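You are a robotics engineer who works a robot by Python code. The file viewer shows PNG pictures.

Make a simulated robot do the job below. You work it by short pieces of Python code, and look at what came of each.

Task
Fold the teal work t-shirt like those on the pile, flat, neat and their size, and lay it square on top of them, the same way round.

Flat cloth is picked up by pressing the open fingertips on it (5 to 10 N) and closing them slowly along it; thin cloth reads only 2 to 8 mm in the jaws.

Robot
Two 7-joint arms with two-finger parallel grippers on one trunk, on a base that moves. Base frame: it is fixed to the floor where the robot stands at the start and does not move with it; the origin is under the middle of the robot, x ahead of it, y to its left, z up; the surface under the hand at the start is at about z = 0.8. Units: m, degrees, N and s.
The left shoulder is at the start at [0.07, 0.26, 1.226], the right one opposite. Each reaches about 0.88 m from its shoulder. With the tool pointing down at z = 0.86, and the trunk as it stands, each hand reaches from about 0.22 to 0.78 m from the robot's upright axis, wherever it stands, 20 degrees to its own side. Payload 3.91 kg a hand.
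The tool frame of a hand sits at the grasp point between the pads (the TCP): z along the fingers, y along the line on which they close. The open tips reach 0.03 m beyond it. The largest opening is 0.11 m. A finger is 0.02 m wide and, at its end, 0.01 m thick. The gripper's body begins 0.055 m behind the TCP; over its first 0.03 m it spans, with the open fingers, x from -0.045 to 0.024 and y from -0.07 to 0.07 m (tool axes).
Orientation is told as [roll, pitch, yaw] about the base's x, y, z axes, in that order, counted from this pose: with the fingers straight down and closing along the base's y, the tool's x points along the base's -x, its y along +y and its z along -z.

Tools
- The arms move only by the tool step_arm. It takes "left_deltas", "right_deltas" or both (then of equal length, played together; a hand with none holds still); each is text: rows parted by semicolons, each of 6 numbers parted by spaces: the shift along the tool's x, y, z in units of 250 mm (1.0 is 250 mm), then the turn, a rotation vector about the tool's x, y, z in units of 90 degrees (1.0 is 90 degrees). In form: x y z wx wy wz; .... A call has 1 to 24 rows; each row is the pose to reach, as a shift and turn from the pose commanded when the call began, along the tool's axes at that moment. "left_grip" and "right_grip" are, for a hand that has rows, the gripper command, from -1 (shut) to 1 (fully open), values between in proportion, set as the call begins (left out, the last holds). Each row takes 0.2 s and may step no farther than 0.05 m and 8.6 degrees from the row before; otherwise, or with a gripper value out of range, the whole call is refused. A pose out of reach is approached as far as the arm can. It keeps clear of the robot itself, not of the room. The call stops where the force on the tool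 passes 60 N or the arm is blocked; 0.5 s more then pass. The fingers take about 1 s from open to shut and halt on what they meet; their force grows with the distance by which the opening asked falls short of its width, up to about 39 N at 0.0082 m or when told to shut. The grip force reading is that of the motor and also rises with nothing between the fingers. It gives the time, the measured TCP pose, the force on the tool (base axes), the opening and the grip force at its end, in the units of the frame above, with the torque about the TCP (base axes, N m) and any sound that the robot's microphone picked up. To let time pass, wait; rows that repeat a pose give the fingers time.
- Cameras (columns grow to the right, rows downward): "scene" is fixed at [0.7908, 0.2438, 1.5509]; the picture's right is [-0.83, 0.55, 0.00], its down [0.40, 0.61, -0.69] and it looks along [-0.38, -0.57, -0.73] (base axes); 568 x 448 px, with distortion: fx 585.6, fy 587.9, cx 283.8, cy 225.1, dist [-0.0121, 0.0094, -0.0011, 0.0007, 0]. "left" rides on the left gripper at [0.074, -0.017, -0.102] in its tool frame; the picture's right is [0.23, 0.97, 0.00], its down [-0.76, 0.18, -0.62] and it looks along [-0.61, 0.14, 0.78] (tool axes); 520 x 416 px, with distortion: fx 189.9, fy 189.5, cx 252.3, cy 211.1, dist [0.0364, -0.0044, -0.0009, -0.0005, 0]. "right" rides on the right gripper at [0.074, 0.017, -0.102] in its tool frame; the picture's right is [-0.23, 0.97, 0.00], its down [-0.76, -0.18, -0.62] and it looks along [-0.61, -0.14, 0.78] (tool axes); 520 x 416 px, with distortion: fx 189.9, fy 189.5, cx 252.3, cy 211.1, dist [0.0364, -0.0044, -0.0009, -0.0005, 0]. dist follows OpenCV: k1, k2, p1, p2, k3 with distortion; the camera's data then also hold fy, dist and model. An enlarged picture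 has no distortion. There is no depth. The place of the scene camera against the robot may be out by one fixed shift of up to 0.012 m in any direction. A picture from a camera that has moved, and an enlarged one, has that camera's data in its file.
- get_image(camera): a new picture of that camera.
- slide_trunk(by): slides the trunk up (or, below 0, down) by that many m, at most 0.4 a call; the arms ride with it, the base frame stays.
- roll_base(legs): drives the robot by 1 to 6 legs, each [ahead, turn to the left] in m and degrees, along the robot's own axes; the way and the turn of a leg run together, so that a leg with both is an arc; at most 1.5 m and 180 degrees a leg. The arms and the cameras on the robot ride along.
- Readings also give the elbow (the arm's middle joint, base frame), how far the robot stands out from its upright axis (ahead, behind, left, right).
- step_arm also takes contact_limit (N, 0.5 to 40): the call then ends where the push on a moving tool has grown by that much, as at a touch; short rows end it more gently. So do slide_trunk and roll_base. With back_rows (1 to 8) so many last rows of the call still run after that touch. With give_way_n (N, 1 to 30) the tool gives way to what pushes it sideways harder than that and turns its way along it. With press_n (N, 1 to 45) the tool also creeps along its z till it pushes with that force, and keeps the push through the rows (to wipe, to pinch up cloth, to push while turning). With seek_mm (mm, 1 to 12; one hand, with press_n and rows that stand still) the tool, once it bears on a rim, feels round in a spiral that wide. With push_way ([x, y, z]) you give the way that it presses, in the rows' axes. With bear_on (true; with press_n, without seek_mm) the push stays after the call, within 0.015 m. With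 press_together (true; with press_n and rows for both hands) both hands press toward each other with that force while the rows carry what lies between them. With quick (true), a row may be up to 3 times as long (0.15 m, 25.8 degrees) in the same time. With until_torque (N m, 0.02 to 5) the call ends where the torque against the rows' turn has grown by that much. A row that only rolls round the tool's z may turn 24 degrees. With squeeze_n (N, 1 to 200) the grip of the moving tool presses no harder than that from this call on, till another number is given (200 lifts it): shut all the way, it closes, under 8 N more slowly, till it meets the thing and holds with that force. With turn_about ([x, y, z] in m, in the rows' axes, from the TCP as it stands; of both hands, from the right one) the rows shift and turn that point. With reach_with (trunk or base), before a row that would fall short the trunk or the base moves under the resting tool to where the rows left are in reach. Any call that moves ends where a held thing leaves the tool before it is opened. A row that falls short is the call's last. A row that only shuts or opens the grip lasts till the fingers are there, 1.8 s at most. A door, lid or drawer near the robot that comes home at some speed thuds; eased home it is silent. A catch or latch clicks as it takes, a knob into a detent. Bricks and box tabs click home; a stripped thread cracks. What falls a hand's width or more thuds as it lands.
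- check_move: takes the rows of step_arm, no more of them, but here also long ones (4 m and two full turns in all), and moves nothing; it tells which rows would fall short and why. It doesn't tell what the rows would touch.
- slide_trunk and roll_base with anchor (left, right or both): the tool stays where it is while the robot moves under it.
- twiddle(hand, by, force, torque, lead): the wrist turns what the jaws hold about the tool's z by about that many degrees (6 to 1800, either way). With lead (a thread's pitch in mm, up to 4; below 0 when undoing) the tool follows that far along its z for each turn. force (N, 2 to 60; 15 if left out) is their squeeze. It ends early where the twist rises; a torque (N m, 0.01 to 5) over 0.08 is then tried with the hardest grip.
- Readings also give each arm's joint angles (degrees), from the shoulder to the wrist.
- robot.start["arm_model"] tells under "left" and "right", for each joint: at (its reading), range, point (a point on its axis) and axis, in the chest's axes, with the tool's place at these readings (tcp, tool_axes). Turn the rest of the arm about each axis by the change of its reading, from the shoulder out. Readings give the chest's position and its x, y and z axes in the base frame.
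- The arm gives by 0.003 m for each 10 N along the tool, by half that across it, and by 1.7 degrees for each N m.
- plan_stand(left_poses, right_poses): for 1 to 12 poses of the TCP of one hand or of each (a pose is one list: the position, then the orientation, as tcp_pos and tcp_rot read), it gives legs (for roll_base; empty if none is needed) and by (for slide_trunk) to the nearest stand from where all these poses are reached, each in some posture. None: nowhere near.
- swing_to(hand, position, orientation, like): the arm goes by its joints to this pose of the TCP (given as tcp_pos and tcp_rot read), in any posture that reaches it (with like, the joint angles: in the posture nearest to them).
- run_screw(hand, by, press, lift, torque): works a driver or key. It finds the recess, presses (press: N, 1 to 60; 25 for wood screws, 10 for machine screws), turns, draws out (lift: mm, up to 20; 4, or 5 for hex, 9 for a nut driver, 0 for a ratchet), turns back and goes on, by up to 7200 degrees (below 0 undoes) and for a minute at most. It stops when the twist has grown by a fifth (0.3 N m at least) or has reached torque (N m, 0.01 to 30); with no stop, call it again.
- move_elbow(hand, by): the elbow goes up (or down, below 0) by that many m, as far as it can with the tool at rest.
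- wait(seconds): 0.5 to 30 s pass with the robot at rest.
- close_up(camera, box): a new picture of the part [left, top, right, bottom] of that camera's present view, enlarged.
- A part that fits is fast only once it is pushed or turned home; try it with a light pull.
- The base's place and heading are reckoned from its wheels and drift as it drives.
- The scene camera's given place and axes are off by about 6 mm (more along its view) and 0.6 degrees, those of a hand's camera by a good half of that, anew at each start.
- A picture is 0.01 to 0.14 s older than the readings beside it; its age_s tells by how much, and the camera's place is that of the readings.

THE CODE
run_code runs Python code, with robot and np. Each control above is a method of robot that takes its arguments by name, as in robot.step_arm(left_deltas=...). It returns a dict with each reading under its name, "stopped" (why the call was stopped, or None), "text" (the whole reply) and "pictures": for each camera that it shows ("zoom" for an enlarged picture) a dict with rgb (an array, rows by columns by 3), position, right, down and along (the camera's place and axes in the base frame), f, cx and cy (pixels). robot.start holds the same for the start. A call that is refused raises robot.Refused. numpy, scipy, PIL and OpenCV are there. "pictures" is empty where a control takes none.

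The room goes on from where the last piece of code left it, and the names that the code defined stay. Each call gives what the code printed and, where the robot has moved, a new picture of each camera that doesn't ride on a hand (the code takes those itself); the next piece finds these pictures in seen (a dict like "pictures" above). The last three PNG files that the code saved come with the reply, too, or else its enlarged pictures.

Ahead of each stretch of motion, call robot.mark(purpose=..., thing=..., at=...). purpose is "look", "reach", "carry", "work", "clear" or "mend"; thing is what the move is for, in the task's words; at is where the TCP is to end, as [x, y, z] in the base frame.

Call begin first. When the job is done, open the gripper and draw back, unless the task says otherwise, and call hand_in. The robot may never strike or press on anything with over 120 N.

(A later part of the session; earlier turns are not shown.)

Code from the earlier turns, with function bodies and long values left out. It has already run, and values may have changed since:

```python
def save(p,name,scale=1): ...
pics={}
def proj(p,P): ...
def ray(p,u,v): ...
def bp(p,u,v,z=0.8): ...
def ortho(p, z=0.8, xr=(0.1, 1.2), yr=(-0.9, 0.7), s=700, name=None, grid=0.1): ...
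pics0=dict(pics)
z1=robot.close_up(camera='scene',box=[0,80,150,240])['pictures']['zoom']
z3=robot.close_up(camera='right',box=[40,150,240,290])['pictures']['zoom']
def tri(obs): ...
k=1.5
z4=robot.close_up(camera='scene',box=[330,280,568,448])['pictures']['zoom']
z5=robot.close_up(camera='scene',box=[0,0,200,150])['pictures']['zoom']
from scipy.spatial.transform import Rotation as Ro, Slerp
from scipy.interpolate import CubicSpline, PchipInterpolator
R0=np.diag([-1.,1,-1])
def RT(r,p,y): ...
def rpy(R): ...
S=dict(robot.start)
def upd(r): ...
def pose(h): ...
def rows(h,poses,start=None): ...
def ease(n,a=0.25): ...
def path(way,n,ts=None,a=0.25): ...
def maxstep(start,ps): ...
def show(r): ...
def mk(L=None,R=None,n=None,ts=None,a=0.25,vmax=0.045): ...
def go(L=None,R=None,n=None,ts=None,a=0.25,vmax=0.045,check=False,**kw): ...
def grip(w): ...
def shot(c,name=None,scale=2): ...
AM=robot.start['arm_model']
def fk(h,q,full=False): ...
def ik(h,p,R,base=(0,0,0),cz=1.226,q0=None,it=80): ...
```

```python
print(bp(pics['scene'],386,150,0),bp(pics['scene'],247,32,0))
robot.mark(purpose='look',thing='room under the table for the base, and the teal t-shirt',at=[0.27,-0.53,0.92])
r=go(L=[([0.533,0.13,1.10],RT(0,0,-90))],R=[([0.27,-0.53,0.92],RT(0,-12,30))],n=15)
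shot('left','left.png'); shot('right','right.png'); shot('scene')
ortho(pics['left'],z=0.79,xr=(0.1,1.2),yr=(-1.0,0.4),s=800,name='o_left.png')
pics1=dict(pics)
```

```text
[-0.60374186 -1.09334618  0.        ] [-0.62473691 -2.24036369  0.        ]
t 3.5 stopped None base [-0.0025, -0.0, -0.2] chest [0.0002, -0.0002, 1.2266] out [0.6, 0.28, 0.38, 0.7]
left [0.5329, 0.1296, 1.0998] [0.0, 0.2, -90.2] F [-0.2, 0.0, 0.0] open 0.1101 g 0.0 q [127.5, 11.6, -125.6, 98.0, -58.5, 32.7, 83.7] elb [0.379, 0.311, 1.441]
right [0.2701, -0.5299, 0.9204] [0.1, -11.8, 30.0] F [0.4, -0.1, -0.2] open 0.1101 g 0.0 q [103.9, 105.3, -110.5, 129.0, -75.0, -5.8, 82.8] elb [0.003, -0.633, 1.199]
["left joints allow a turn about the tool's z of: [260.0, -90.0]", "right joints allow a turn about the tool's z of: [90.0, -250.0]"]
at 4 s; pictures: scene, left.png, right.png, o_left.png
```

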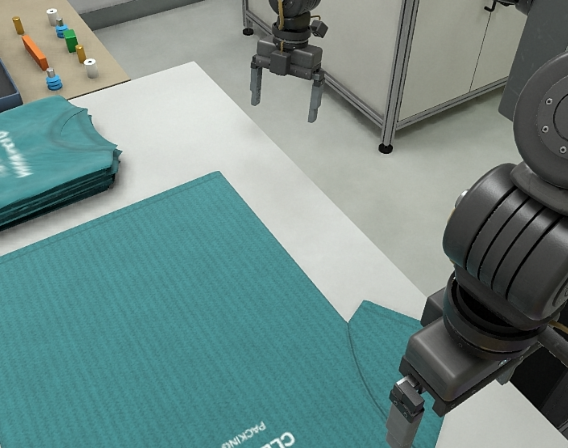

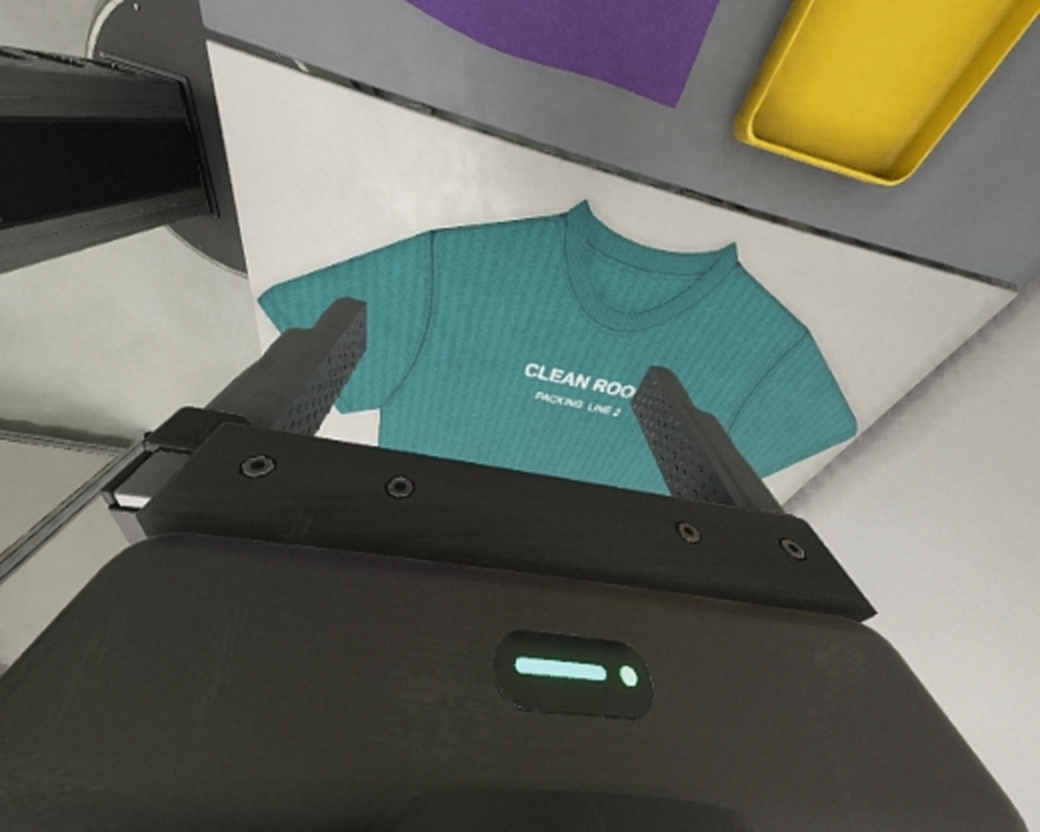

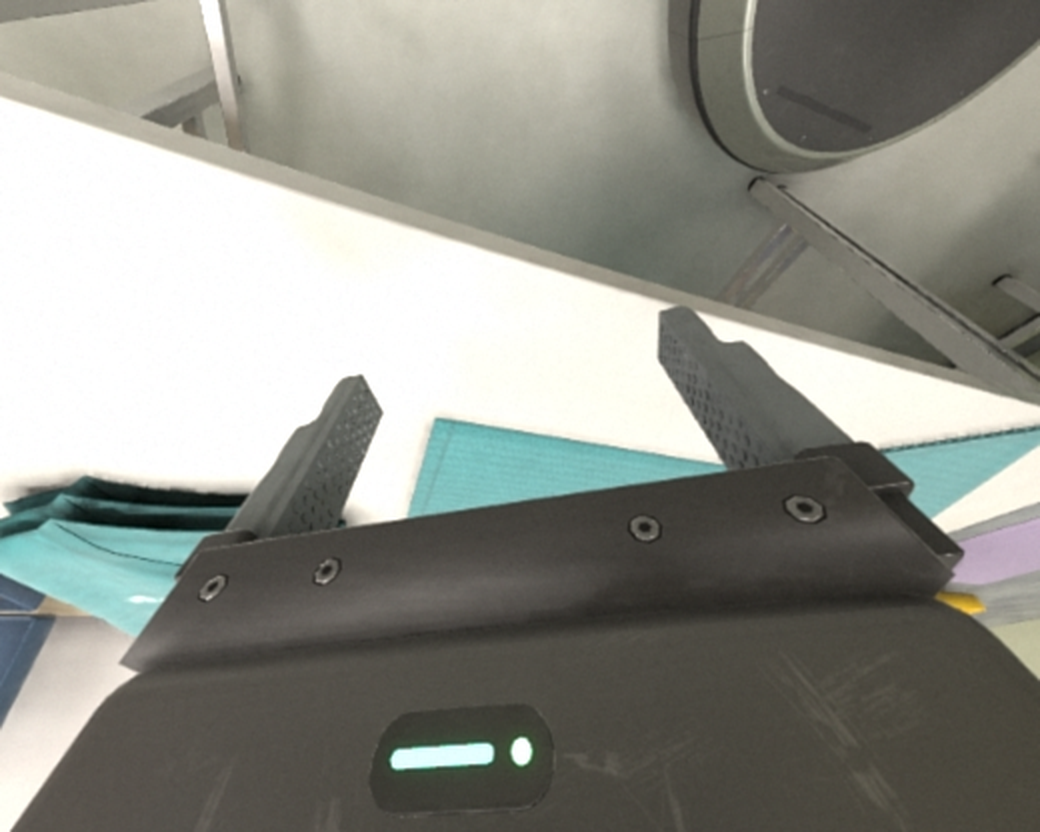

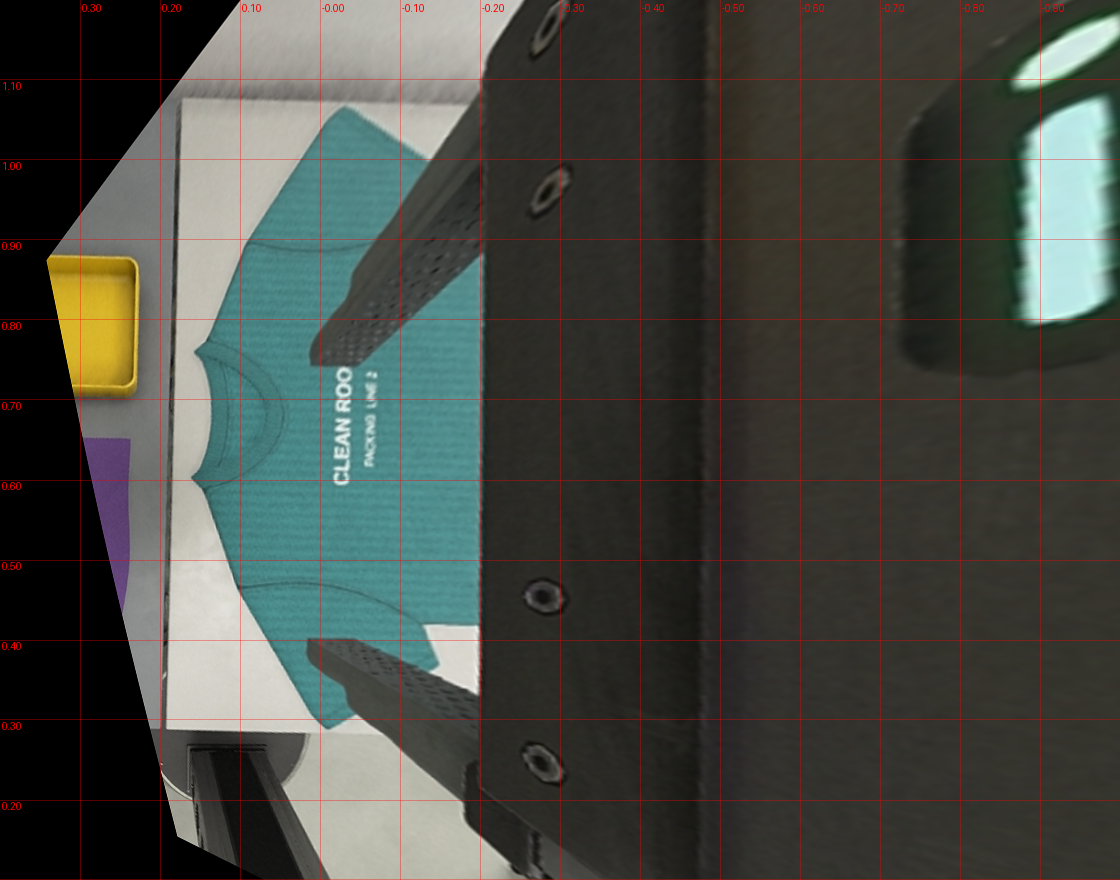

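```python
p=pics['right']
print('left leg foot',bp(p,757/2,182/2,0),'right leg foot',bp(p,236/2,150/2,0))
ortho(p,z=0.0,xr=(0.0,0.9),yr=(-1.3,0.6),s=600,name='o_floor.png')
z=robot.close_up(camera='right',box=[40,0,180,110])['pictures']['zoom']; save(z,'za.png',1.5)
z=robot.close_up(camera='right',box=[320,40,520,210])['pictures']['zoom']; save(z,'zb.png',1.5)
L=pics['left']
for n,(u,v) in dict(tipN=(585,199),tipF=(735,242),shN=(432,231),shF=(806,325),slvN=(258,298),slvF=(857,428),slvN2=(343,413),pitN=(381,408),tabNL=(207,40),tabFL=(1018,289)).items():
    print(n,bp(L,u/2,v/2,0.79).round(3),bp(L,u/2,v/2,0.80).round(3))
print('tipN',tri([(pics0['left'],545/2,258/2),(L,585/2,199/2)]))
print('hem',tri([(pics0['right'],159,75.3),(p,436/2,418/2)]))
print('pit',tri([(pics['scene'],348.5,322),(L,381/2,408/2)]))
# column
for u,v in((186,78),(214,215)): print([bp(L,u/2,v/2,zz).round(3) for zz in (0.2,0.25,0.3,0.35)])
```

```text
left leg foot [0.32026125 0.16221475 0.        ] right leg foot [ 0.59001812 -0.98278792  0.        ]
tipN [0.604 0.161 0.79 ] [0.601 0.162 0.8  ]
tipF [0.762 0.158 0.79 ] [0.756 0.159 0.8  ]
shN [0.467 0.103 0.79 ] [0.468 0.105 0.8  ]
shF [0.891 0.097 0.79 ] [0.882 0.099 0.8  ]
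slvN [ 0.291 -0.007  0.79 ] [ 0.296 -0.002  0.8  ]
slvF [ 1.062 -0.02   0.79 ] [ 1.049 -0.014  0.8  ]
slvN2 [ 0.373 -0.148  0.79 ] [ 0.377 -0.14   0.8  ]
pitN [ 0.422 -0.128  0.79 ] [ 0.425 -0.12   0.8  ]
tabNL [0.29  0.192 0.79 ] [0.296 0.193 0.8  ]
tabFL [1.074 0.176 0.79 ] [1.061 0.176 0.8  ]
tipN (array([0.6026, 0.1616, 0.7905]), array([0.0008, 0.0008]))
hem (array([ 0.4148, -0.5367,  0.8056]), array([0.0006, 0.0006]))
pit (array([ 0.4226, -0.129 ,  0.7878]), array([0.001, 0.001]))
[array([-0.085,  0.113,  0.2  ]), array([-0.055,  0.118,  0.25 ]), array([-0.025,  0.122,  0.3  ]), array([0.005, 0.127, 0.35 ])]
[array([-0.093, -0.124,  0.2  ]), array([-0.063, -0.108,  0.25 ]), array([-0.033, -0.092,  0.3  ]), array([-0.002, -0.075,  0.35 ])]
at 4 s; pictures: o_floor.png, za.png, zb.png
```

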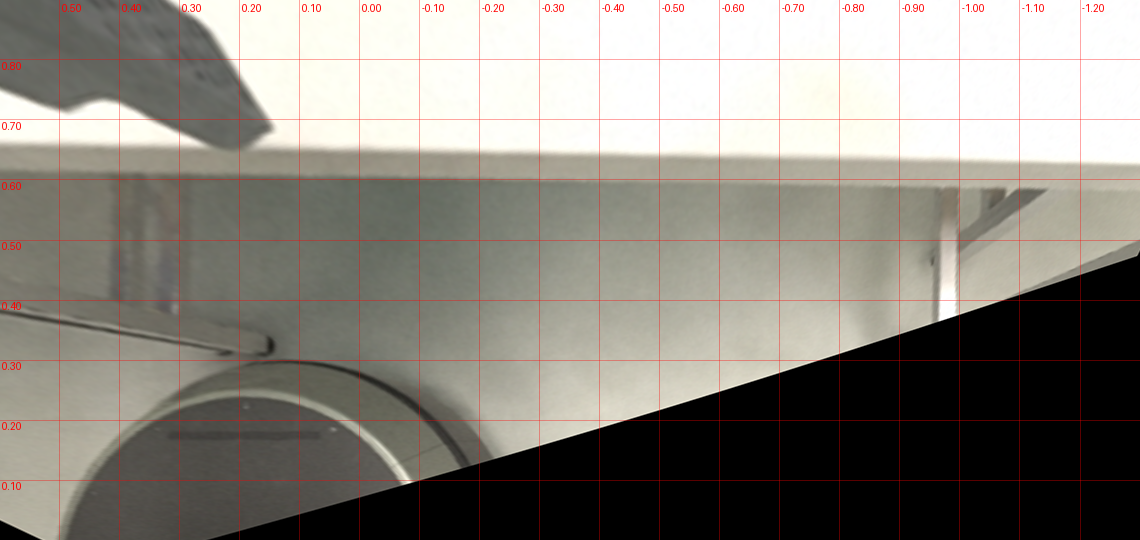

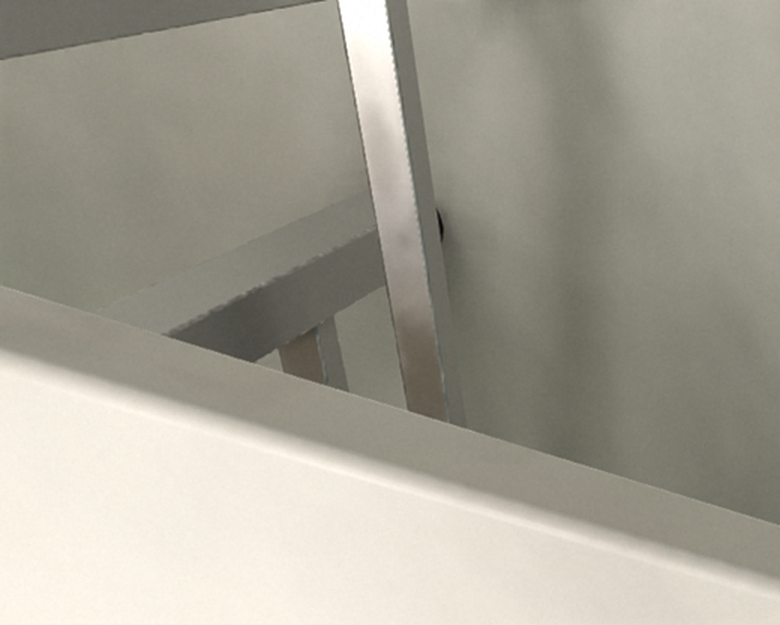

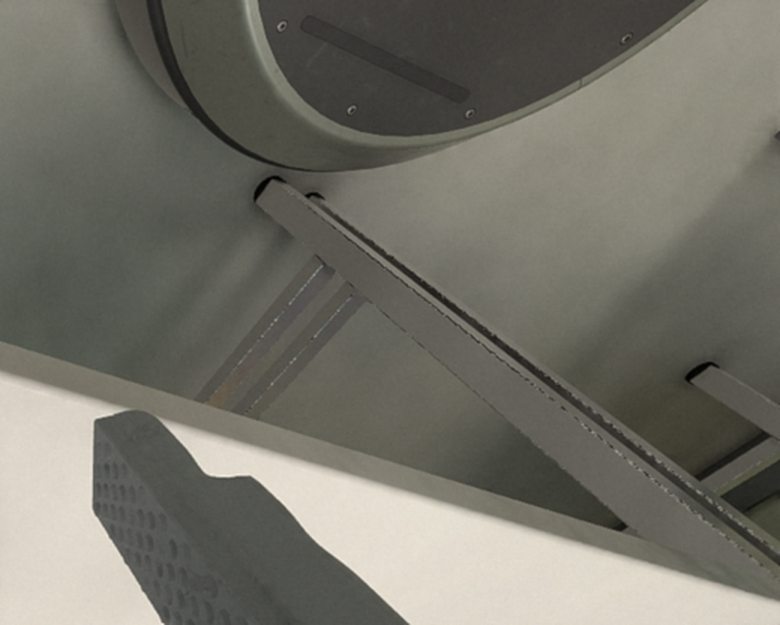

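```python
def RH(h,tilt=0,yaw=None):
    # closing along base x (yaw -90 left, +90 right), then tilted about base y so that the fingers point to +x
    y=(-90 if h=='left' else 90) if yaw is None else yaw
    return Ro.from_euler('y',-tilt,degrees=True).as_matrix()@RT(0,0,y)
def emu(Lw,Rw,base,dz=0):
    Rb=Ro.from_euler('z',base[2],degrees=True).as_matrix()
    b=S['robot x, y, heading']; Rc=Ro.from_euler('z',b[2],degrees=True).as_matrix()
    f=lambda w:[(Rc@Rb.T@(np.array(p)-[base[0],base[1],dz])+[b[0],b[1],0],Rc@Rb.T@R) for p,R in w]
    d={}
    if Lw: d['left_deltas']=rows('left',f(Lw))
    if Rw: d['right_deltas']=rows('right',f(Rw))
    try: return robot.check_move(**d)['text']
    except robot.Refused as e: return 'REF '+str(e)
def way1(h,y,xe=0.45,te=40):
    return [([0.81,y,0.90],RH(h)),([0.81,y,0.82],RH(h)),([0.83,y,1.0],RH(h,25)),([0.88,y,1.2],RH(h,50)),([0.97,y,1.35],RH(h,65)),([0.82,y,1.22],RH(h,58)),([0.6,y,1.02],RH(h,48)),([xe+0.03,y,0.87],RH(h,te)),([xe,y,0.84],RH(h,te))]
for bx in(0.13,0.15,0.18):
  for dz in(0,-0.05,-0.1):
    print(bx,dz,emu(way1('left',0.10),way1('right',-0.53),(bx,-0.215,0),dz))
```

```text
0.13 0 left hand would fall short: row 7, 8, 9 (row 7: joint 3, 4 at its end (1 is at the shoulder); short by 0.021 m and 1.0 degrees; the last pose is in reach with the trunk moved by 0.05 m; with reach_with the robot looks for a place from which the rows are in reach)
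right hand would fall short: row 7, 8, 9 (row 7: joint 3, 4 at its end (1 is at the shoulder); short by 0.025 m and 1.0 degrees; the last pose is in reach with the trunk moved by 0.05 m; with reach_with the robot looks for a place from which the rows are in reach)
0.13 -0.05 left hand would fall short: row 7, 8, 9 (row 7: joint 3, 4 at its end (1 is at the shoulder); short by 0.034 m and 1.0 degrees; the last pose is in reach with the trunk moved by 0.1 m; with reach_with the robot looks for a place from which the rows are in reach)
right hand would fall short: row 7, 8, 9 (row 7: joint 3, 4 at its end (1 is at the shoulder); short by 0.038 m and 1.0 degrees; the last pose is in reach with the trunk moved by 0.1 m; with reach_with the robot looks for a place from which the rows are in reach)
0.13 -0.1 left hand would fall short: row 7, 8, 9 (row 7: joint 4 at its end (1 is at the shoulder); short by 0.034 m and 1.0 degrees; the last pose is in reach with the trunk moved by 0.15 m; with reach_with the robot looks for a place from which the rows are in reach)
right hand would fall short: row 7, 8, 9 (row 7: joint 3, 4 at its end (1 is at the shoulder); short by 0.034 m and 1.0 degrees; the last pose is in reach with the trunk moved by 0.15 m; with reach_with the robot looks for a place from which the rows are in reach)
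0.15 0 left hand would fall short: row 7, 8, 9 (row 7: joint 3, 4 at its end (1 is at the shoulder); short by 0.058 m and 2.0 degrees; the last pose is in reach with the trunk moved by 0.05 m; with reach_with the robot looks for a place from which the rows are in reach)
right hand would fall short: row 7, 8, 9 (row 7: joint 3, 4 at its end (1 is at the shoulder); short by 0.063 m and 2.0 degrees; the last pose is in reach with the trunk moved by 0.05 m; with reach_with the robot looks for a place from which the rows are in reach)
0.15 -0.05 left hand would fall short: row 7, 8, 9 (row 7: joint 3, 4 at its end (1 is at the shoulder); short by 0.063 m and 2.0 degrees; the last pose is in reach with the trunk moved by 0.1 m; with reach_with the robot looks for a place from which the rows are in reach)
right hand would fall short: row 7, 8, 9 (row 7: joint 4 at its end (1 is at the shoulder); short by 0.07 m and 3.0 degrees; the last pose is in reach with the trunk moved by 0.1 m; with reach_with the robot looks for a place from which the rows are in reach)
0.15 -0.1 left hand would fall short: row 7, 8, 9 (row 7: joint 4 at its end (1 is at the shoulder); short by 0.059 m and 2.0 degrees; the last pose is in reach with the trunk moved by 0.15 m; with reach_with the robot looks for a place from which the rows are in reach)
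right hand would fall short: row 7, 8, 9 (row 7: joint 3, 4 at its end (1 is at the shoulder); short by 0.06 m and 2.0 degrees; the last pose is in reach with the trunk moved by 0.15 m; with reach_with the robot looks for a place from which the rows are in reach)
0.18 0 left hand would fall short: row 7, 8, 9 (row 7: joint 3, 4 at its end (1 is at the shoulder); short by 0.108 m and 3.0 degrees; the last pose is in reach with the trunk moved by 0.05 m; with reach_with the robot looks for a place from which the rows are in reach)
right hand would fall short: row 7, 8, 9 (row 7: joint 3, 4 at its end (1 is at the shoulder); short by 0.112 m and 4.0 degrees; the last pose is in reach with the trunk moved by 0.05 m; with reach_with the robot looks for a place from which the rows are in reach)
0.18 -0.05 left hand would fall short: row 7, 8, 9 (row 7: joint 3, 4 at its end (1 is at the shoulder); short by 0.106 m and 3.0 degrees; the last pose is in reach with the trunk moved by 0.1 m; with reach_with the robot looks for a place from which the rows are in reach)
right hand would fall short: row 7, 8, 9 (row 7: joint 3, 4 at its end (1 is at the shoulder); short by 0.11 m and 4.0 degrees; the last pose is in reach with the trunk moved by 0.1 m; with reach_with the robot looks for a place from which the rows are in reach)
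0.18 -0.1 left hand would fall short: row 7, 8, 9 (row 7: joint 4 at its end (1 is at the shoulder); short by 0.096 m and 4.0 degrees; the last pose is in reach with the trunk moved by 0.15 m; with reach_with the robot looks for a place from which the rows are in reach)
right hand would fall short: row 7, 8, 9 (row 7: joint 3, 4 at its end (1 is at the shoulder); short by 0.097 m and 3.0 degrees; the last pose is in reach with the trunk moved by 0.15 m; with reach_with the robot looks for a place from which the rows are in reach)
at 4 s; pictures: scene
```

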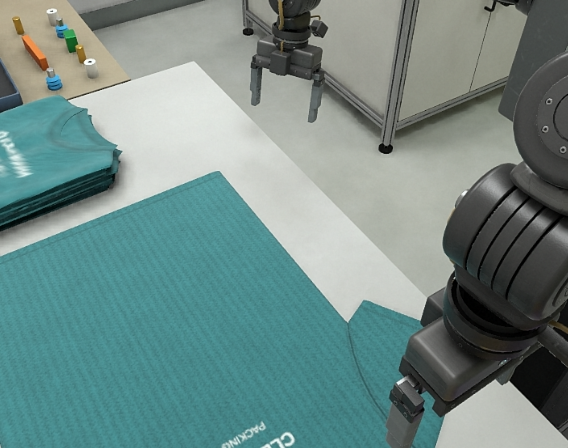

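```python
def way1(h,y,xe=0.45,te=30,tm=25):
    return [([0.81,y,0.90],RH(h)),([0.81,y,0.82],RH(h)),([0.83,y,1.0],RH(h,25)),([0.88,y,1.2],RH(h,50)),([0.97,y,1.35],RH(h,60)),([0.9,y,1.28],RH(h,50)),([0.8,y,1.2],RH(h,38)),([0.68,y,1.1],RH(h,tm+3)),([0.57,y,1.0],RH(h,tm)),([0.50,y,0.92],RH(h,tm)),([xe+0.02,y,0.87],RH(h,te)),([xe,y,0.84],RH(h,te))]
for bx in(0.13,0.16):
  for dz in(0.04,0.0):
    for te,tm in((30,20),(20,10),(35,30)):
      print(bx,dz,te,tm,[t[:150] for t in emu(way1('left',0.10,te=te,tm=tm),way1('right',-0.53,te=te,tm=tm),(bx,-0.215,0),dz).split('\n')])
```

```text
0.13 0.04 30 20 ['every row is in reach']
0.13 0.04 20 10 ['every row is in reach']
0.13 0.04 35 30 ['left hand would fall short: row 10, 11 (row 10: joint 3, 4 at its end (1 is at the shoulder); short by 0.059 m and 0.0 degrees; another posture of the', 'right hand would fall short: row 10, 11 (row 10: joint 3, 4 at its end (1 is at the shoulder); short by 0.07 m and 0.0 degrees; another posture of the']
0.13 0.0 30 20 ['left hand would fall short: row 10, 11, 12 (row 10: joint 3, 4 at its end (1 is at the shoulder); short by 0.045 m and 0.0 degrees; the last pose is i', 'right hand would fall short: row 10, 11, 12 (row 10: joint 3, 4 at its end (1 is at the shoulder); short by 0.048 m and 0.0 degrees; the last pose is ']
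0.13 0.0 20 10 ['left hand would fall short: row 11, 12 (row 11: joint 3, 4 at its end (1 is at the shoulder); short by 0.034 m and 6.0 degrees; another posture of the', 'right hand would fall short: row 11, 12 (row 11: joint 3, 4 at its end (1 is at the shoulder); short by 0.039 m and 7.0 degrees; another posture of th']
0.13 0.0 35 30 ['left hand would fall short: row 10, 11, 12 (row 10: joint 3, 4 at its end (1 is at the shoulder); short by 0.105 m and 0.0 degrees; the last pose is i', 'right hand would fall short: row 10, 11, 12 (row 10: joint 3, 4 at its end (1 is at the shoulder); short by 0.107 m and 0.0 degrees; the last pose is ']
0.16 0.04 30 20 ['left hand would fall short: row 10, 11, 12 (row 10: joint 3, 4 at its end (1 is at the shoulder); short by 0.083 m and 0.0 degrees; another posture of', 'right hand would fall short: row 10, 11, 12 (row 10: joint 3, 4 at its end (1 is at the shoulder); short by 0.091 m and 0.0 degrees; another posture o']
0.16 0.04 20 10 ['left hand would fall short: row 11 (row 11: joint 3, 4 at its end (1 is at the shoulder); short by 0.029 m and 5.0 degrees; another posture of the arm', 'right hand would fall short: row 11 (row 11: joint 3, 4 at its end (1 is at the shoulder); short by 0.046 m and 8.0 degrees; another posture of the ar']
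0.16 0.04 35 30 ['left hand would fall short: row 9, 10, 11, 12 (row 9: joint 3, 4 at its end (1 is at the shoulder); short by 0.036 m and 1.0 degrees; another posture ', 'right hand would fall short: row 9, 10, 11, 12 (row 9: joint 3, 4 at its end (1 is at the shoulder); short by 0.041 m and 1.0 degrees; another posture']
0.16 0.0 30 20 ['left hand would fall short: row 9, 10, 11, 12 (row 9: joint 4 at its end (1 is at the shoulder); short by 0.008 m and 0.0 degrees; the last pose is in', 'right hand would fall short: row 9, 10, 11, 12 (row 9: joint 3, 4 at its end (1 is at the shoulder); short by 0.008 m and 0.0 degrees; the last pose i']
0.16 0.0 20 10 ['left hand would fall short: row 10, 11, 12 (row 10: joint 3, 4 at its end (1 is at the shoulder); short by 0.048 m and 0.0 degrees; the last pose is i', 'right hand would fall short: row 10, 11, 12 (row 10: joint 3, 4 at its end (1 is at the shoulder); short by 0.054 m and 0.0 degrees; the last pose is ']
0.16 0.0 35 30 ['left hand would fall short: row 9, 10, 11, 12 (row 9: joint 3, 4 at its end (1 is at the shoulder); short by 0.051 m and 1.0 degrees; the last pose is', 'right hand would fall short: row 9, 10, 11, 12 (row 9: joint 3, 4 at its end (1 is at the shoulder); short by 0.055 m and 1.0 degrees; the last pose i']
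at 4 s; pictures: scene
```

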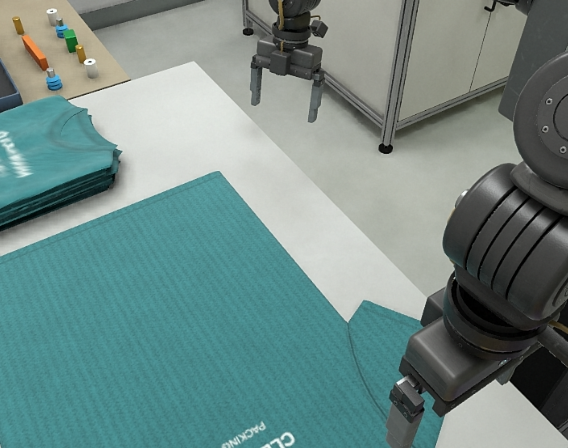

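```python
def way1(h,y,xe=0.46,te=30,tm=25):
    return [([0.80,y,1.0],RH(h,10)),([0.83,y,1.1],RH(h,25)),([0.88,y,1.25],RH(h,40)),([0.98,y,1.35],RH(h,55)),([0.9,y,1.28],RH(h,50)),([0.8,y,1.2],RH(h,40)),([0.68,y,1.1],RH(h,tm+3)),([0.57,y,1.0],RH(h,tm)),([0.50,y,0.92],RH(h,tm)),([xe+0.02,y,0.87],RH(h,te)),([xe,y,0.84],RH(h,te))]
for bx in(0.155,):
  for dz in(0.08,0.12,0.16):
    for te,tm in((30,20),(40,30),(45,40)):
      print(bx,dz,te,tm,[t[:150] for t in emu(way1('left',0.10,te=te,tm=tm),way1('right',-0.53,te=te,tm=tm),(bx,-0.215,0),dz).split('\n')])
for h,y in(('left',0.10),('right',-0.53)):
    print(ik(h,[0.812,y,0.818],RH(h),(0.155,-0.215,0),1.226,q0=S[h+'_joint angles']))
```

```text
0.155 0.08 30 20 ['every row is in reach']
0.155 0.08 40 30 ['left hand would fall short: row 10 (row 10: joint 4 at its end (1 is at the shoulder); short by 0.042 m and 8.0 degrees; another posture of the arm re', 'right hand would fall short: row 10 (row 10: joint 4 at its end (1 is at the shoulder); short by 0.042 m and 8.0 degrees; another posture of the arm r']
0.155 0.08 45 40 ['left hand would fall short: row 8, 9 (row 8: joint 3, 4 at its end (1 is at the shoulder); short by 0.02 m and 0.0 degrees; another posture of the arm', 'right hand would fall short: row 8, 9 (row 8: joint 3, 4 at its end (1 is at the shoulder); short by 0.025 m and 0.0 degrees; another posture of the a']
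0.155 0.12 30 20 ['every row is in reach']
0.155 0.12 40 30 ['every row is in reach']
0.155 0.12 45 40 ['every row is in reach']
0.155 0.16 30 20 ['every row is in reach']
0.155 0.16 40 30 ['every row is in reach']
0.155 0.16 45 40 ['every row is in reach']
(array([  91.15130437,   14.95750714, -145.        ,   53.1481495 ,
        -42.01246116,   30.33619911,   51.39405415]), np.float64(0.00021459722994535816))
(array([  86.82585155,   16.98761884, -129.82762114,   47.28317895,
        -55.74556156,   23.80178242,   38.82746299]), np.float64(2.2112450094729534e-05))
at 4 s; pictures: scene
```

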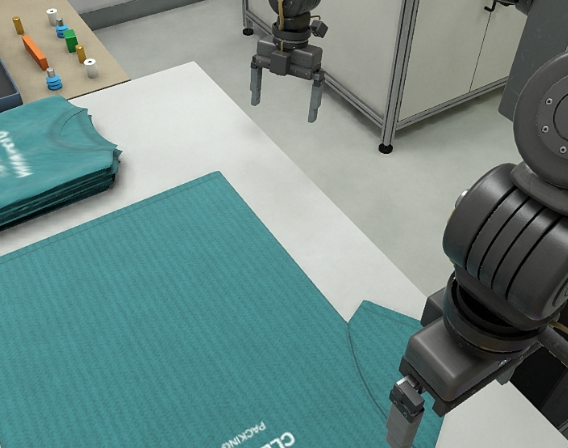

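```python
def legs_to(x,y,hd):
    b=S['robot x, y, heading']; dx,dy=x-b[0],y-b[1]; a=np.degrees(np.arctan2(dy,dx)); d=np.hypot(dx,dy)
    return [[0,float(a-b[2])],[float(d),0],[0,float(hd-a)]]
lg=legs_to(0.155,-0.215,0); print(lg)
robot.mark(purpose='reach',thing='teal work t-shirt',at=[0.69,-0.085,1.10])
r=upd(robot.roll_base(legs=lg)); show(r)
shot('left','left.png'); shot('right','right.png'); shot('scene')
pics2=dict(pics)
```

```text
[[0, -53.57505574447967], [0.2665168850185669, 0], [0, 53.77505574447967]]
t 10.6 stopped None base [0.1559, -0.2134, -1.2] chest [0.1529, -0.2155, 1.2266] out [0.6, 0.28, 0.38, 0.7]
left [0.6886, -0.096, 1.0999] [0.0, 0.0, -91.1] F [0.0, 0.2, 0.2] open 0.1101 g 0.0 q [127.4, 11.8, -125.4, 98.0, -58.7, 32.5, 83.8] elb [0.538, 0.089, 1.44]
right [0.4116, -0.7509, 0.9205] [0.0, -12.0, 28.7] F [0.3, 0.0, -0.4] open 0.1101 g 0.0 q [103.6, 105.5, -110.3, 129.0, -74.7, -5.9, 82.6] elb [0.141, -0.848, 1.199]
at 11 s; pictures: scene, left.png, right.png
```

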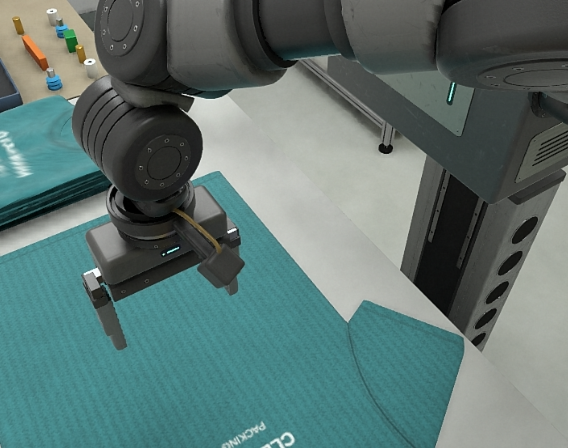

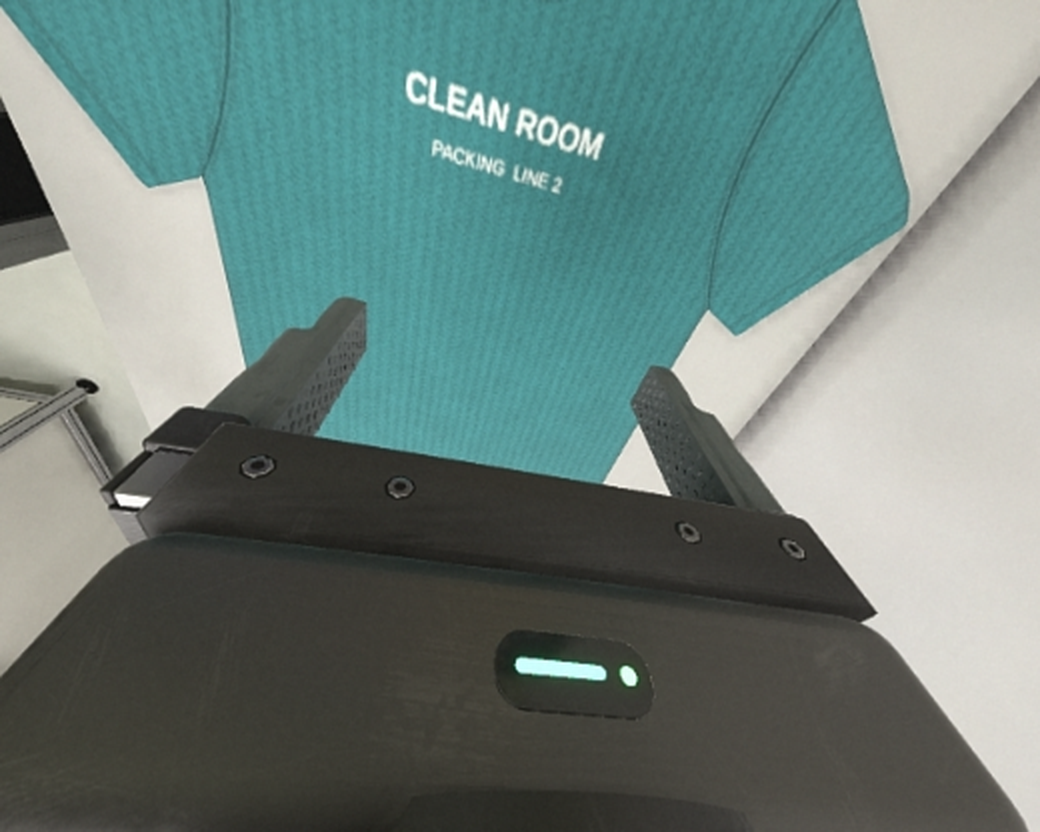

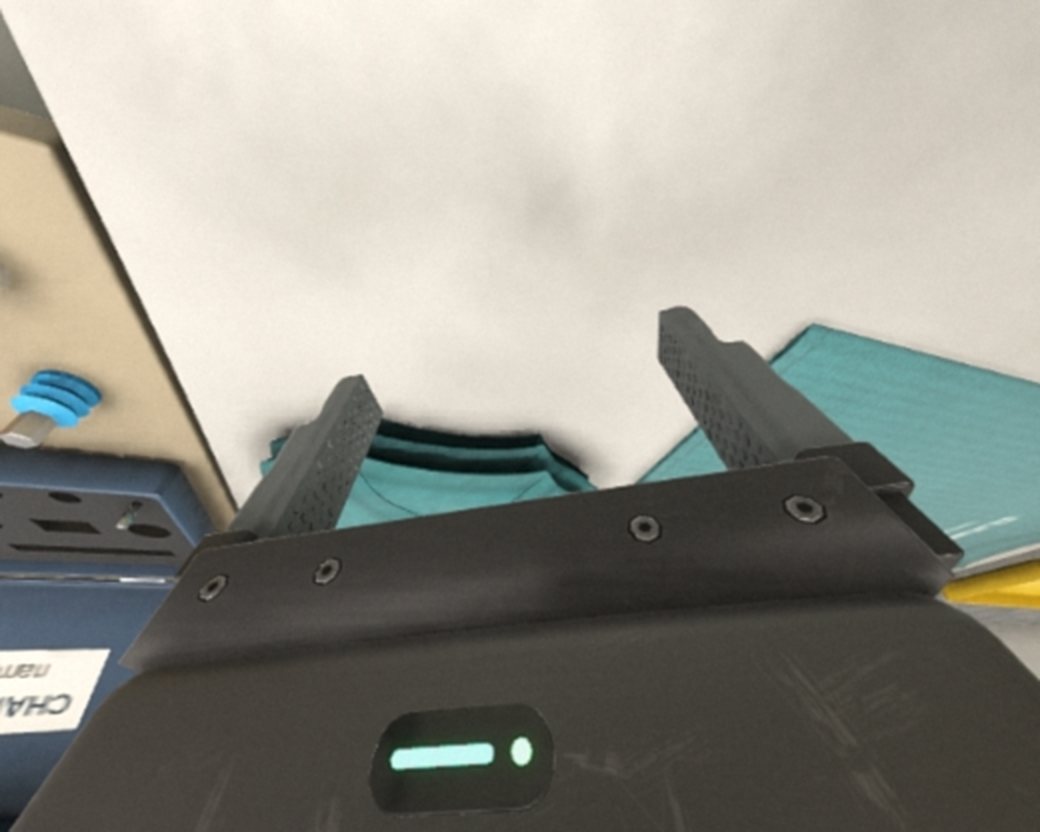

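```python
L=pics['left']
for n,(u,v) in dict(slvN2=(150,187),pitN=(204,176),pitF=(710,310),slvF2=(737,335),slvF=(905,226),slvFb=(908,195)).items():
    print(n,bp(L,u/2,v/2,0.795).round(3))
print('hem',bp(pics['right'],812/2,323/2,0.795),bp(pics0['right'],159,75.3,0.795),bp(pics1['right'],218,209,0.795))
robot.mark(purpose='reach',thing='teal work t-shirt',at=[0.74,-0.64,1.08])
go(L=[([0.78,0.06,1.04],RH('left'))],R=[([0.74,-0.64,1.08],RT(0,-8,35))],check=True)
r=go(L=[([0.78,0.06,1.04],RH('left'))],R=[([0.74,-0.64,1.08],RT(0,-8,35))],left_grip=grip(0.065),right_grip=grip(0.065))
shot('left','left.png'); shot('right','right.png'); shot('scene')
pics3=dict(pics)
ortho(pics['right'],z=0.853,xr=(0.5,1.1),yr=(-1.1,-0.4),s=1400,name='o_right.png',grid=0.05)
```

```text
slvN2 [ 0.375 -0.142  0.795]
pitN [ 0.423 -0.122  0.795]
pitF [ 0.929 -0.139  0.795]
slvF2 [ 0.975 -0.16   0.795]
slvF [ 1.062 -0.029  0.795]
slvFb [ 1.043 -0.007  0.795]
hem [ 0.41618109 -0.52617356  0.795     ] [ 0.41428521 -0.54028867  0.795     ] [ 0.42773172 -0.53588166  0.795     ]
12 [[0.021, 0.12], [0.042, 0.816]] every row is in reach
t 13.5 stopped None base [0.1558, -0.2134, -1.2] chest [0.1528, -0.2157, 1.2266] out [0.68, 0.28, 0.47, 0.58]
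left [0.7799, 0.0596, 1.0399] [-0.2, 0.0, -90.2] F [-0.2, -0.2, 0.1] open 0.0654 g 0.1 q [115.1, 23.0, -129.3, 75.9, -67.4, 29.4, 51.8] elb [0.563, 0.162, 1.361]
right [0.7397, -0.6399, 1.0796] [0.1, -8.1, 35.1] F [-0.1, 0.1, -0.3] open 0.065 g 0.0 q [118.5, 43.6, -120.6, 80.4, -74.9, 22.0, 89.5] elb [0.476, -0.724, 1.352]
["left joints allow a turn about the tool's z of: [230.0, -120.0]", "right joints allow a turn about the tool's z of: [80.0, -270.0]"]
at 13 s; pictures: scene, left.png, right.png, o_right.png
```

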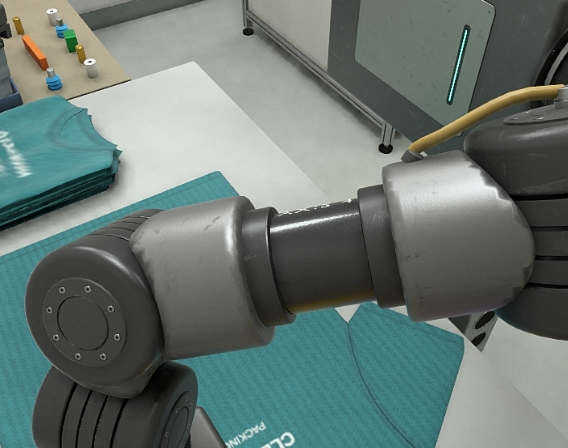

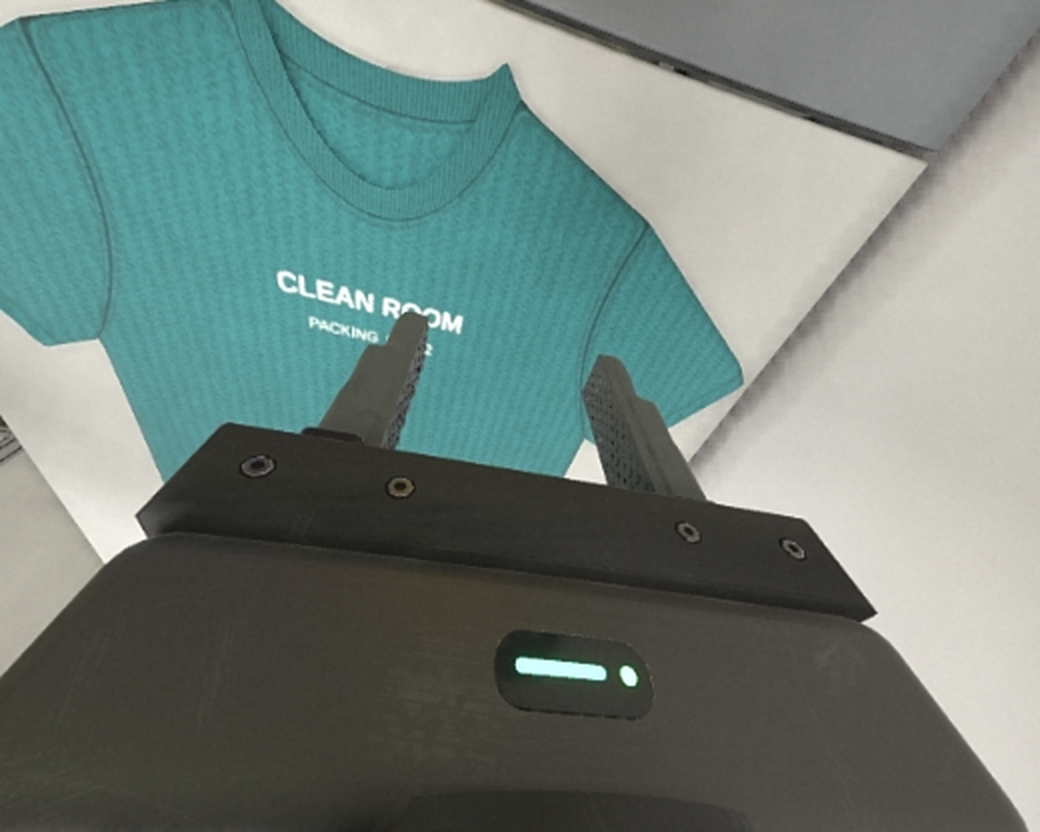

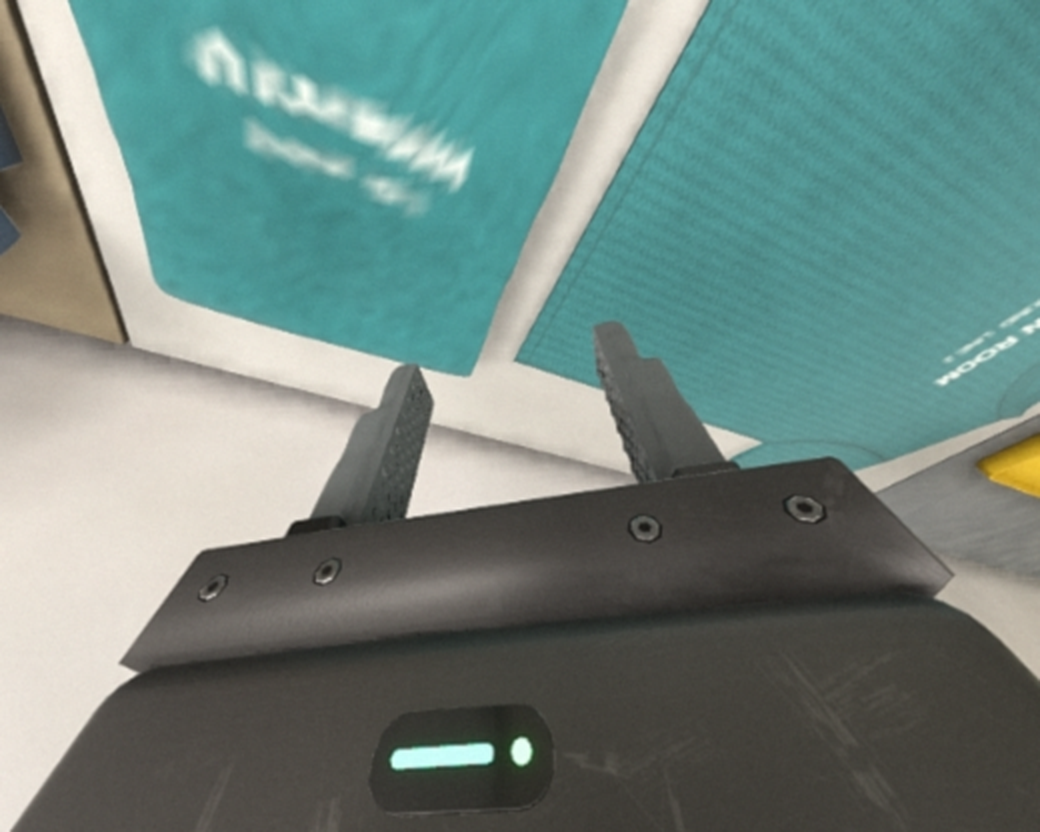

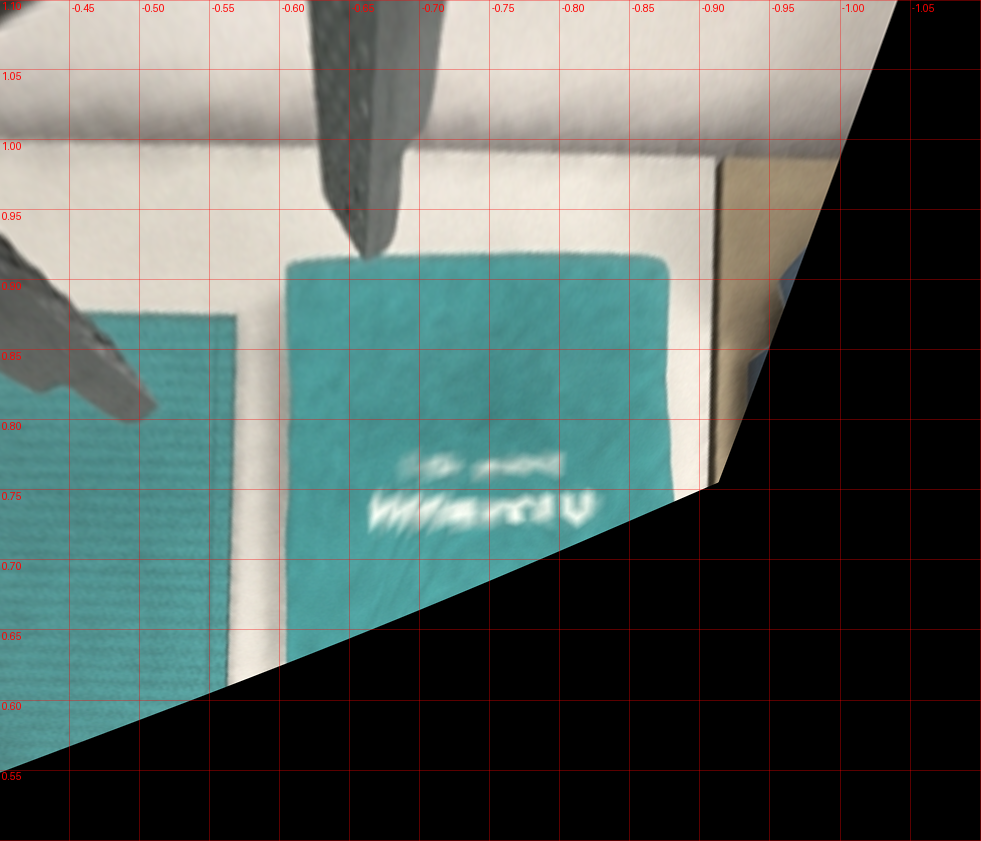

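```python
L=pics['left'];R=pics['right']
for zt in(0.79,0.80):
  print(zt)
  for n,(u,v) in dict(tipF=(508,64),neckF=(521,102),shF=(648,220),shN=(22,16),pitN=(101,339),slvF=(743,383),dip=(388,219)).items():
    print(' ',n,bp(L,u/2,v/2,zt).round(4))
  print('  hemF',bp(R,515/2,361/2,zt).round(4),'hem pt',bp(R,708/2,0,zt).round(4),'pitF',bp(R,762/2,442/2,zt).round(4))
print('pitN',tri([(pics2['left'],102,88),(L,101/2,339/2),(pics1['left'],381/2,408/2)]))
print('slvF',tri([(pics2['left'],905/2,226/2),(L,743/2,383/2)]))
print('pitF',tri([(pics2['left'],710/2,310/2),(R,762/2,442/2)]))
ortho(L,z=0.795,xr=(0.4,1.1),yr=(-0.25,0.25),s=1500,name='o_left.png',grid=0.05)
ortho(R,z=0.795,xr=(0.5,1.1),yr=(-0.7,0.1),s=1300,name='o_right.png',grid=0.05)
```

```text
0.79
  tipF [0.7595 0.1576 0.79  ]
  neckF [0.7726 0.1413 0.79  ]
  shF [0.8928 0.0937 0.79  ]
  shN [0.4623 0.1062 0.79  ]
  pitN [ 0.4156 -0.1278  0.79  ]
  slvF [ 1.0642 -0.03    0.79  ]
  dip [0.6839 0.0468 0.79  ]
  hemF [ 0.9185 -0.5438  0.79  ] hem pt [ 0.6009 -0.5397  0.79  ] pitF [ 0.9296 -0.1167  0.79  ]
0.8
  tipF [0.7596 0.1569 0.8   ]
  neckF [0.7723 0.1411 0.8   ]
  shF [0.8891 0.0948 0.8   ]
  shN [0.4708 0.1069 0.8   ]
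  pitN [ 0.4255 -0.1204  0.8   ]
  slvF [ 1.0557 -0.0253  0.8   ]
  dip [0.6861 0.0492 0.8   ]
  hemF [ 0.9116 -0.5472  0.8   ] hem pt [ 0.6024 -0.5432  0.8   ] pitF [ 0.9225 -0.1314  0.8   ]
pitN (array([ 0.4247, -0.1211,  0.7988]), array([0.0006, 0.0003, 0.0003]))
slvF (array([ 1.0632, -0.0292,  0.7927]), array([0.001, 0.001]))
pitF (array([ 0.9215, -0.1359,  0.8038]), array([0.0014, 0.0014]))
at 13 s; pictures: o_left.png, o_right.png
```

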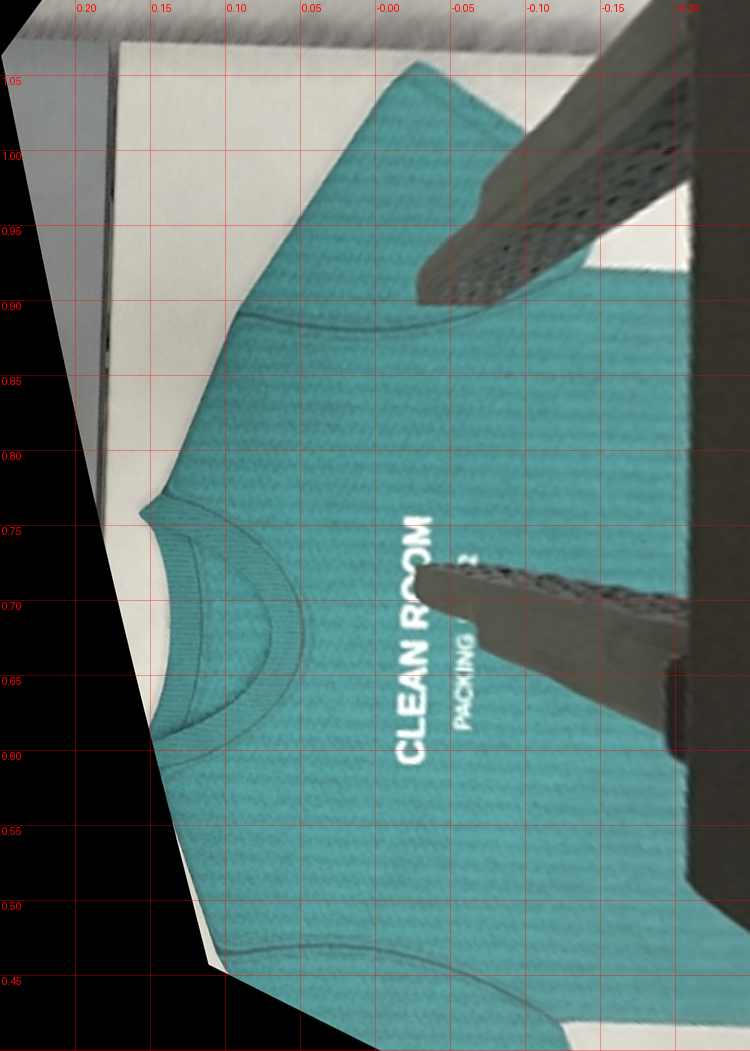

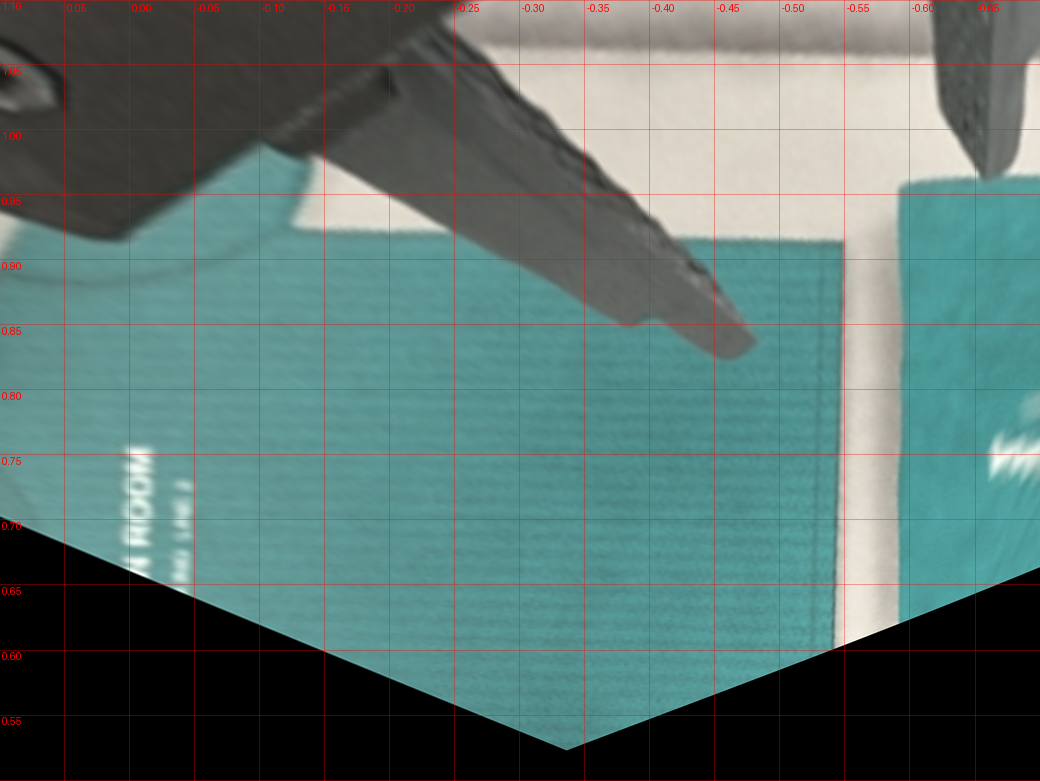

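```python
PL=np.array([0.814,0.101]);PR=np.array([0.798,-0.528])
robot.mark(purpose='reach',thing='teal work t-shirt',at=[0.798,-0.528,0.828])
Lw=[([0.81,0.097,0.91],RT(0,0,-91)),([*PL,0.84],RT(0,0,-91.3))]
Rw=[([0.792,-0.54,0.92],RT(0,0,85)),([*PR,0.84],RT(0,0,88.7))]
go(L=Lw,R=Rw,ts=[0,6.5,9],check=True)
r=go(L=Lw,R=Rw,ts=[0,6.5,9],n=12)
def still(n): return '; '.join(['0 0 0 0 0 0']*n)
shot('left','left.png'); shot('right','right.png')
```

```text
12 [[0.026, 0.125], [0.031, 7.649]] every row is in reach
t 16.4 stopped None base [0.1558, -0.2134, -1.2] chest [0.1529, -0.216, 1.2267] out [0.71, 0.28, 0.45, 0.44]
left [0.8149, 0.101, 0.8404] [0.1, 0.0, -91.2] F [0.2, -0.3, 0.1] open 0.0654 g 0.0 q [88.6, 20.2, -126.0, 49.6, -59.7, 21.5, 35.8] elb [0.594, 0.142, 1.2]
right [0.7979, -0.5291, 0.8397] [0.1, 0.0, 88.7] F [-0.2, 0.2, 0.0] open 0.065 g 0.1 q [88.6, 18.3, -124.3, 52.0, -60.7, 19.4, 39.2] elb [0.582, -0.58, 1.2]
["left joints allow a turn about the tool's z of: [220.0, -160.0]", "right joints allow a turn about the tool's z of: [160.0, -220.0]"]
at 16 s; pictures: scene, left.png, right.png
```

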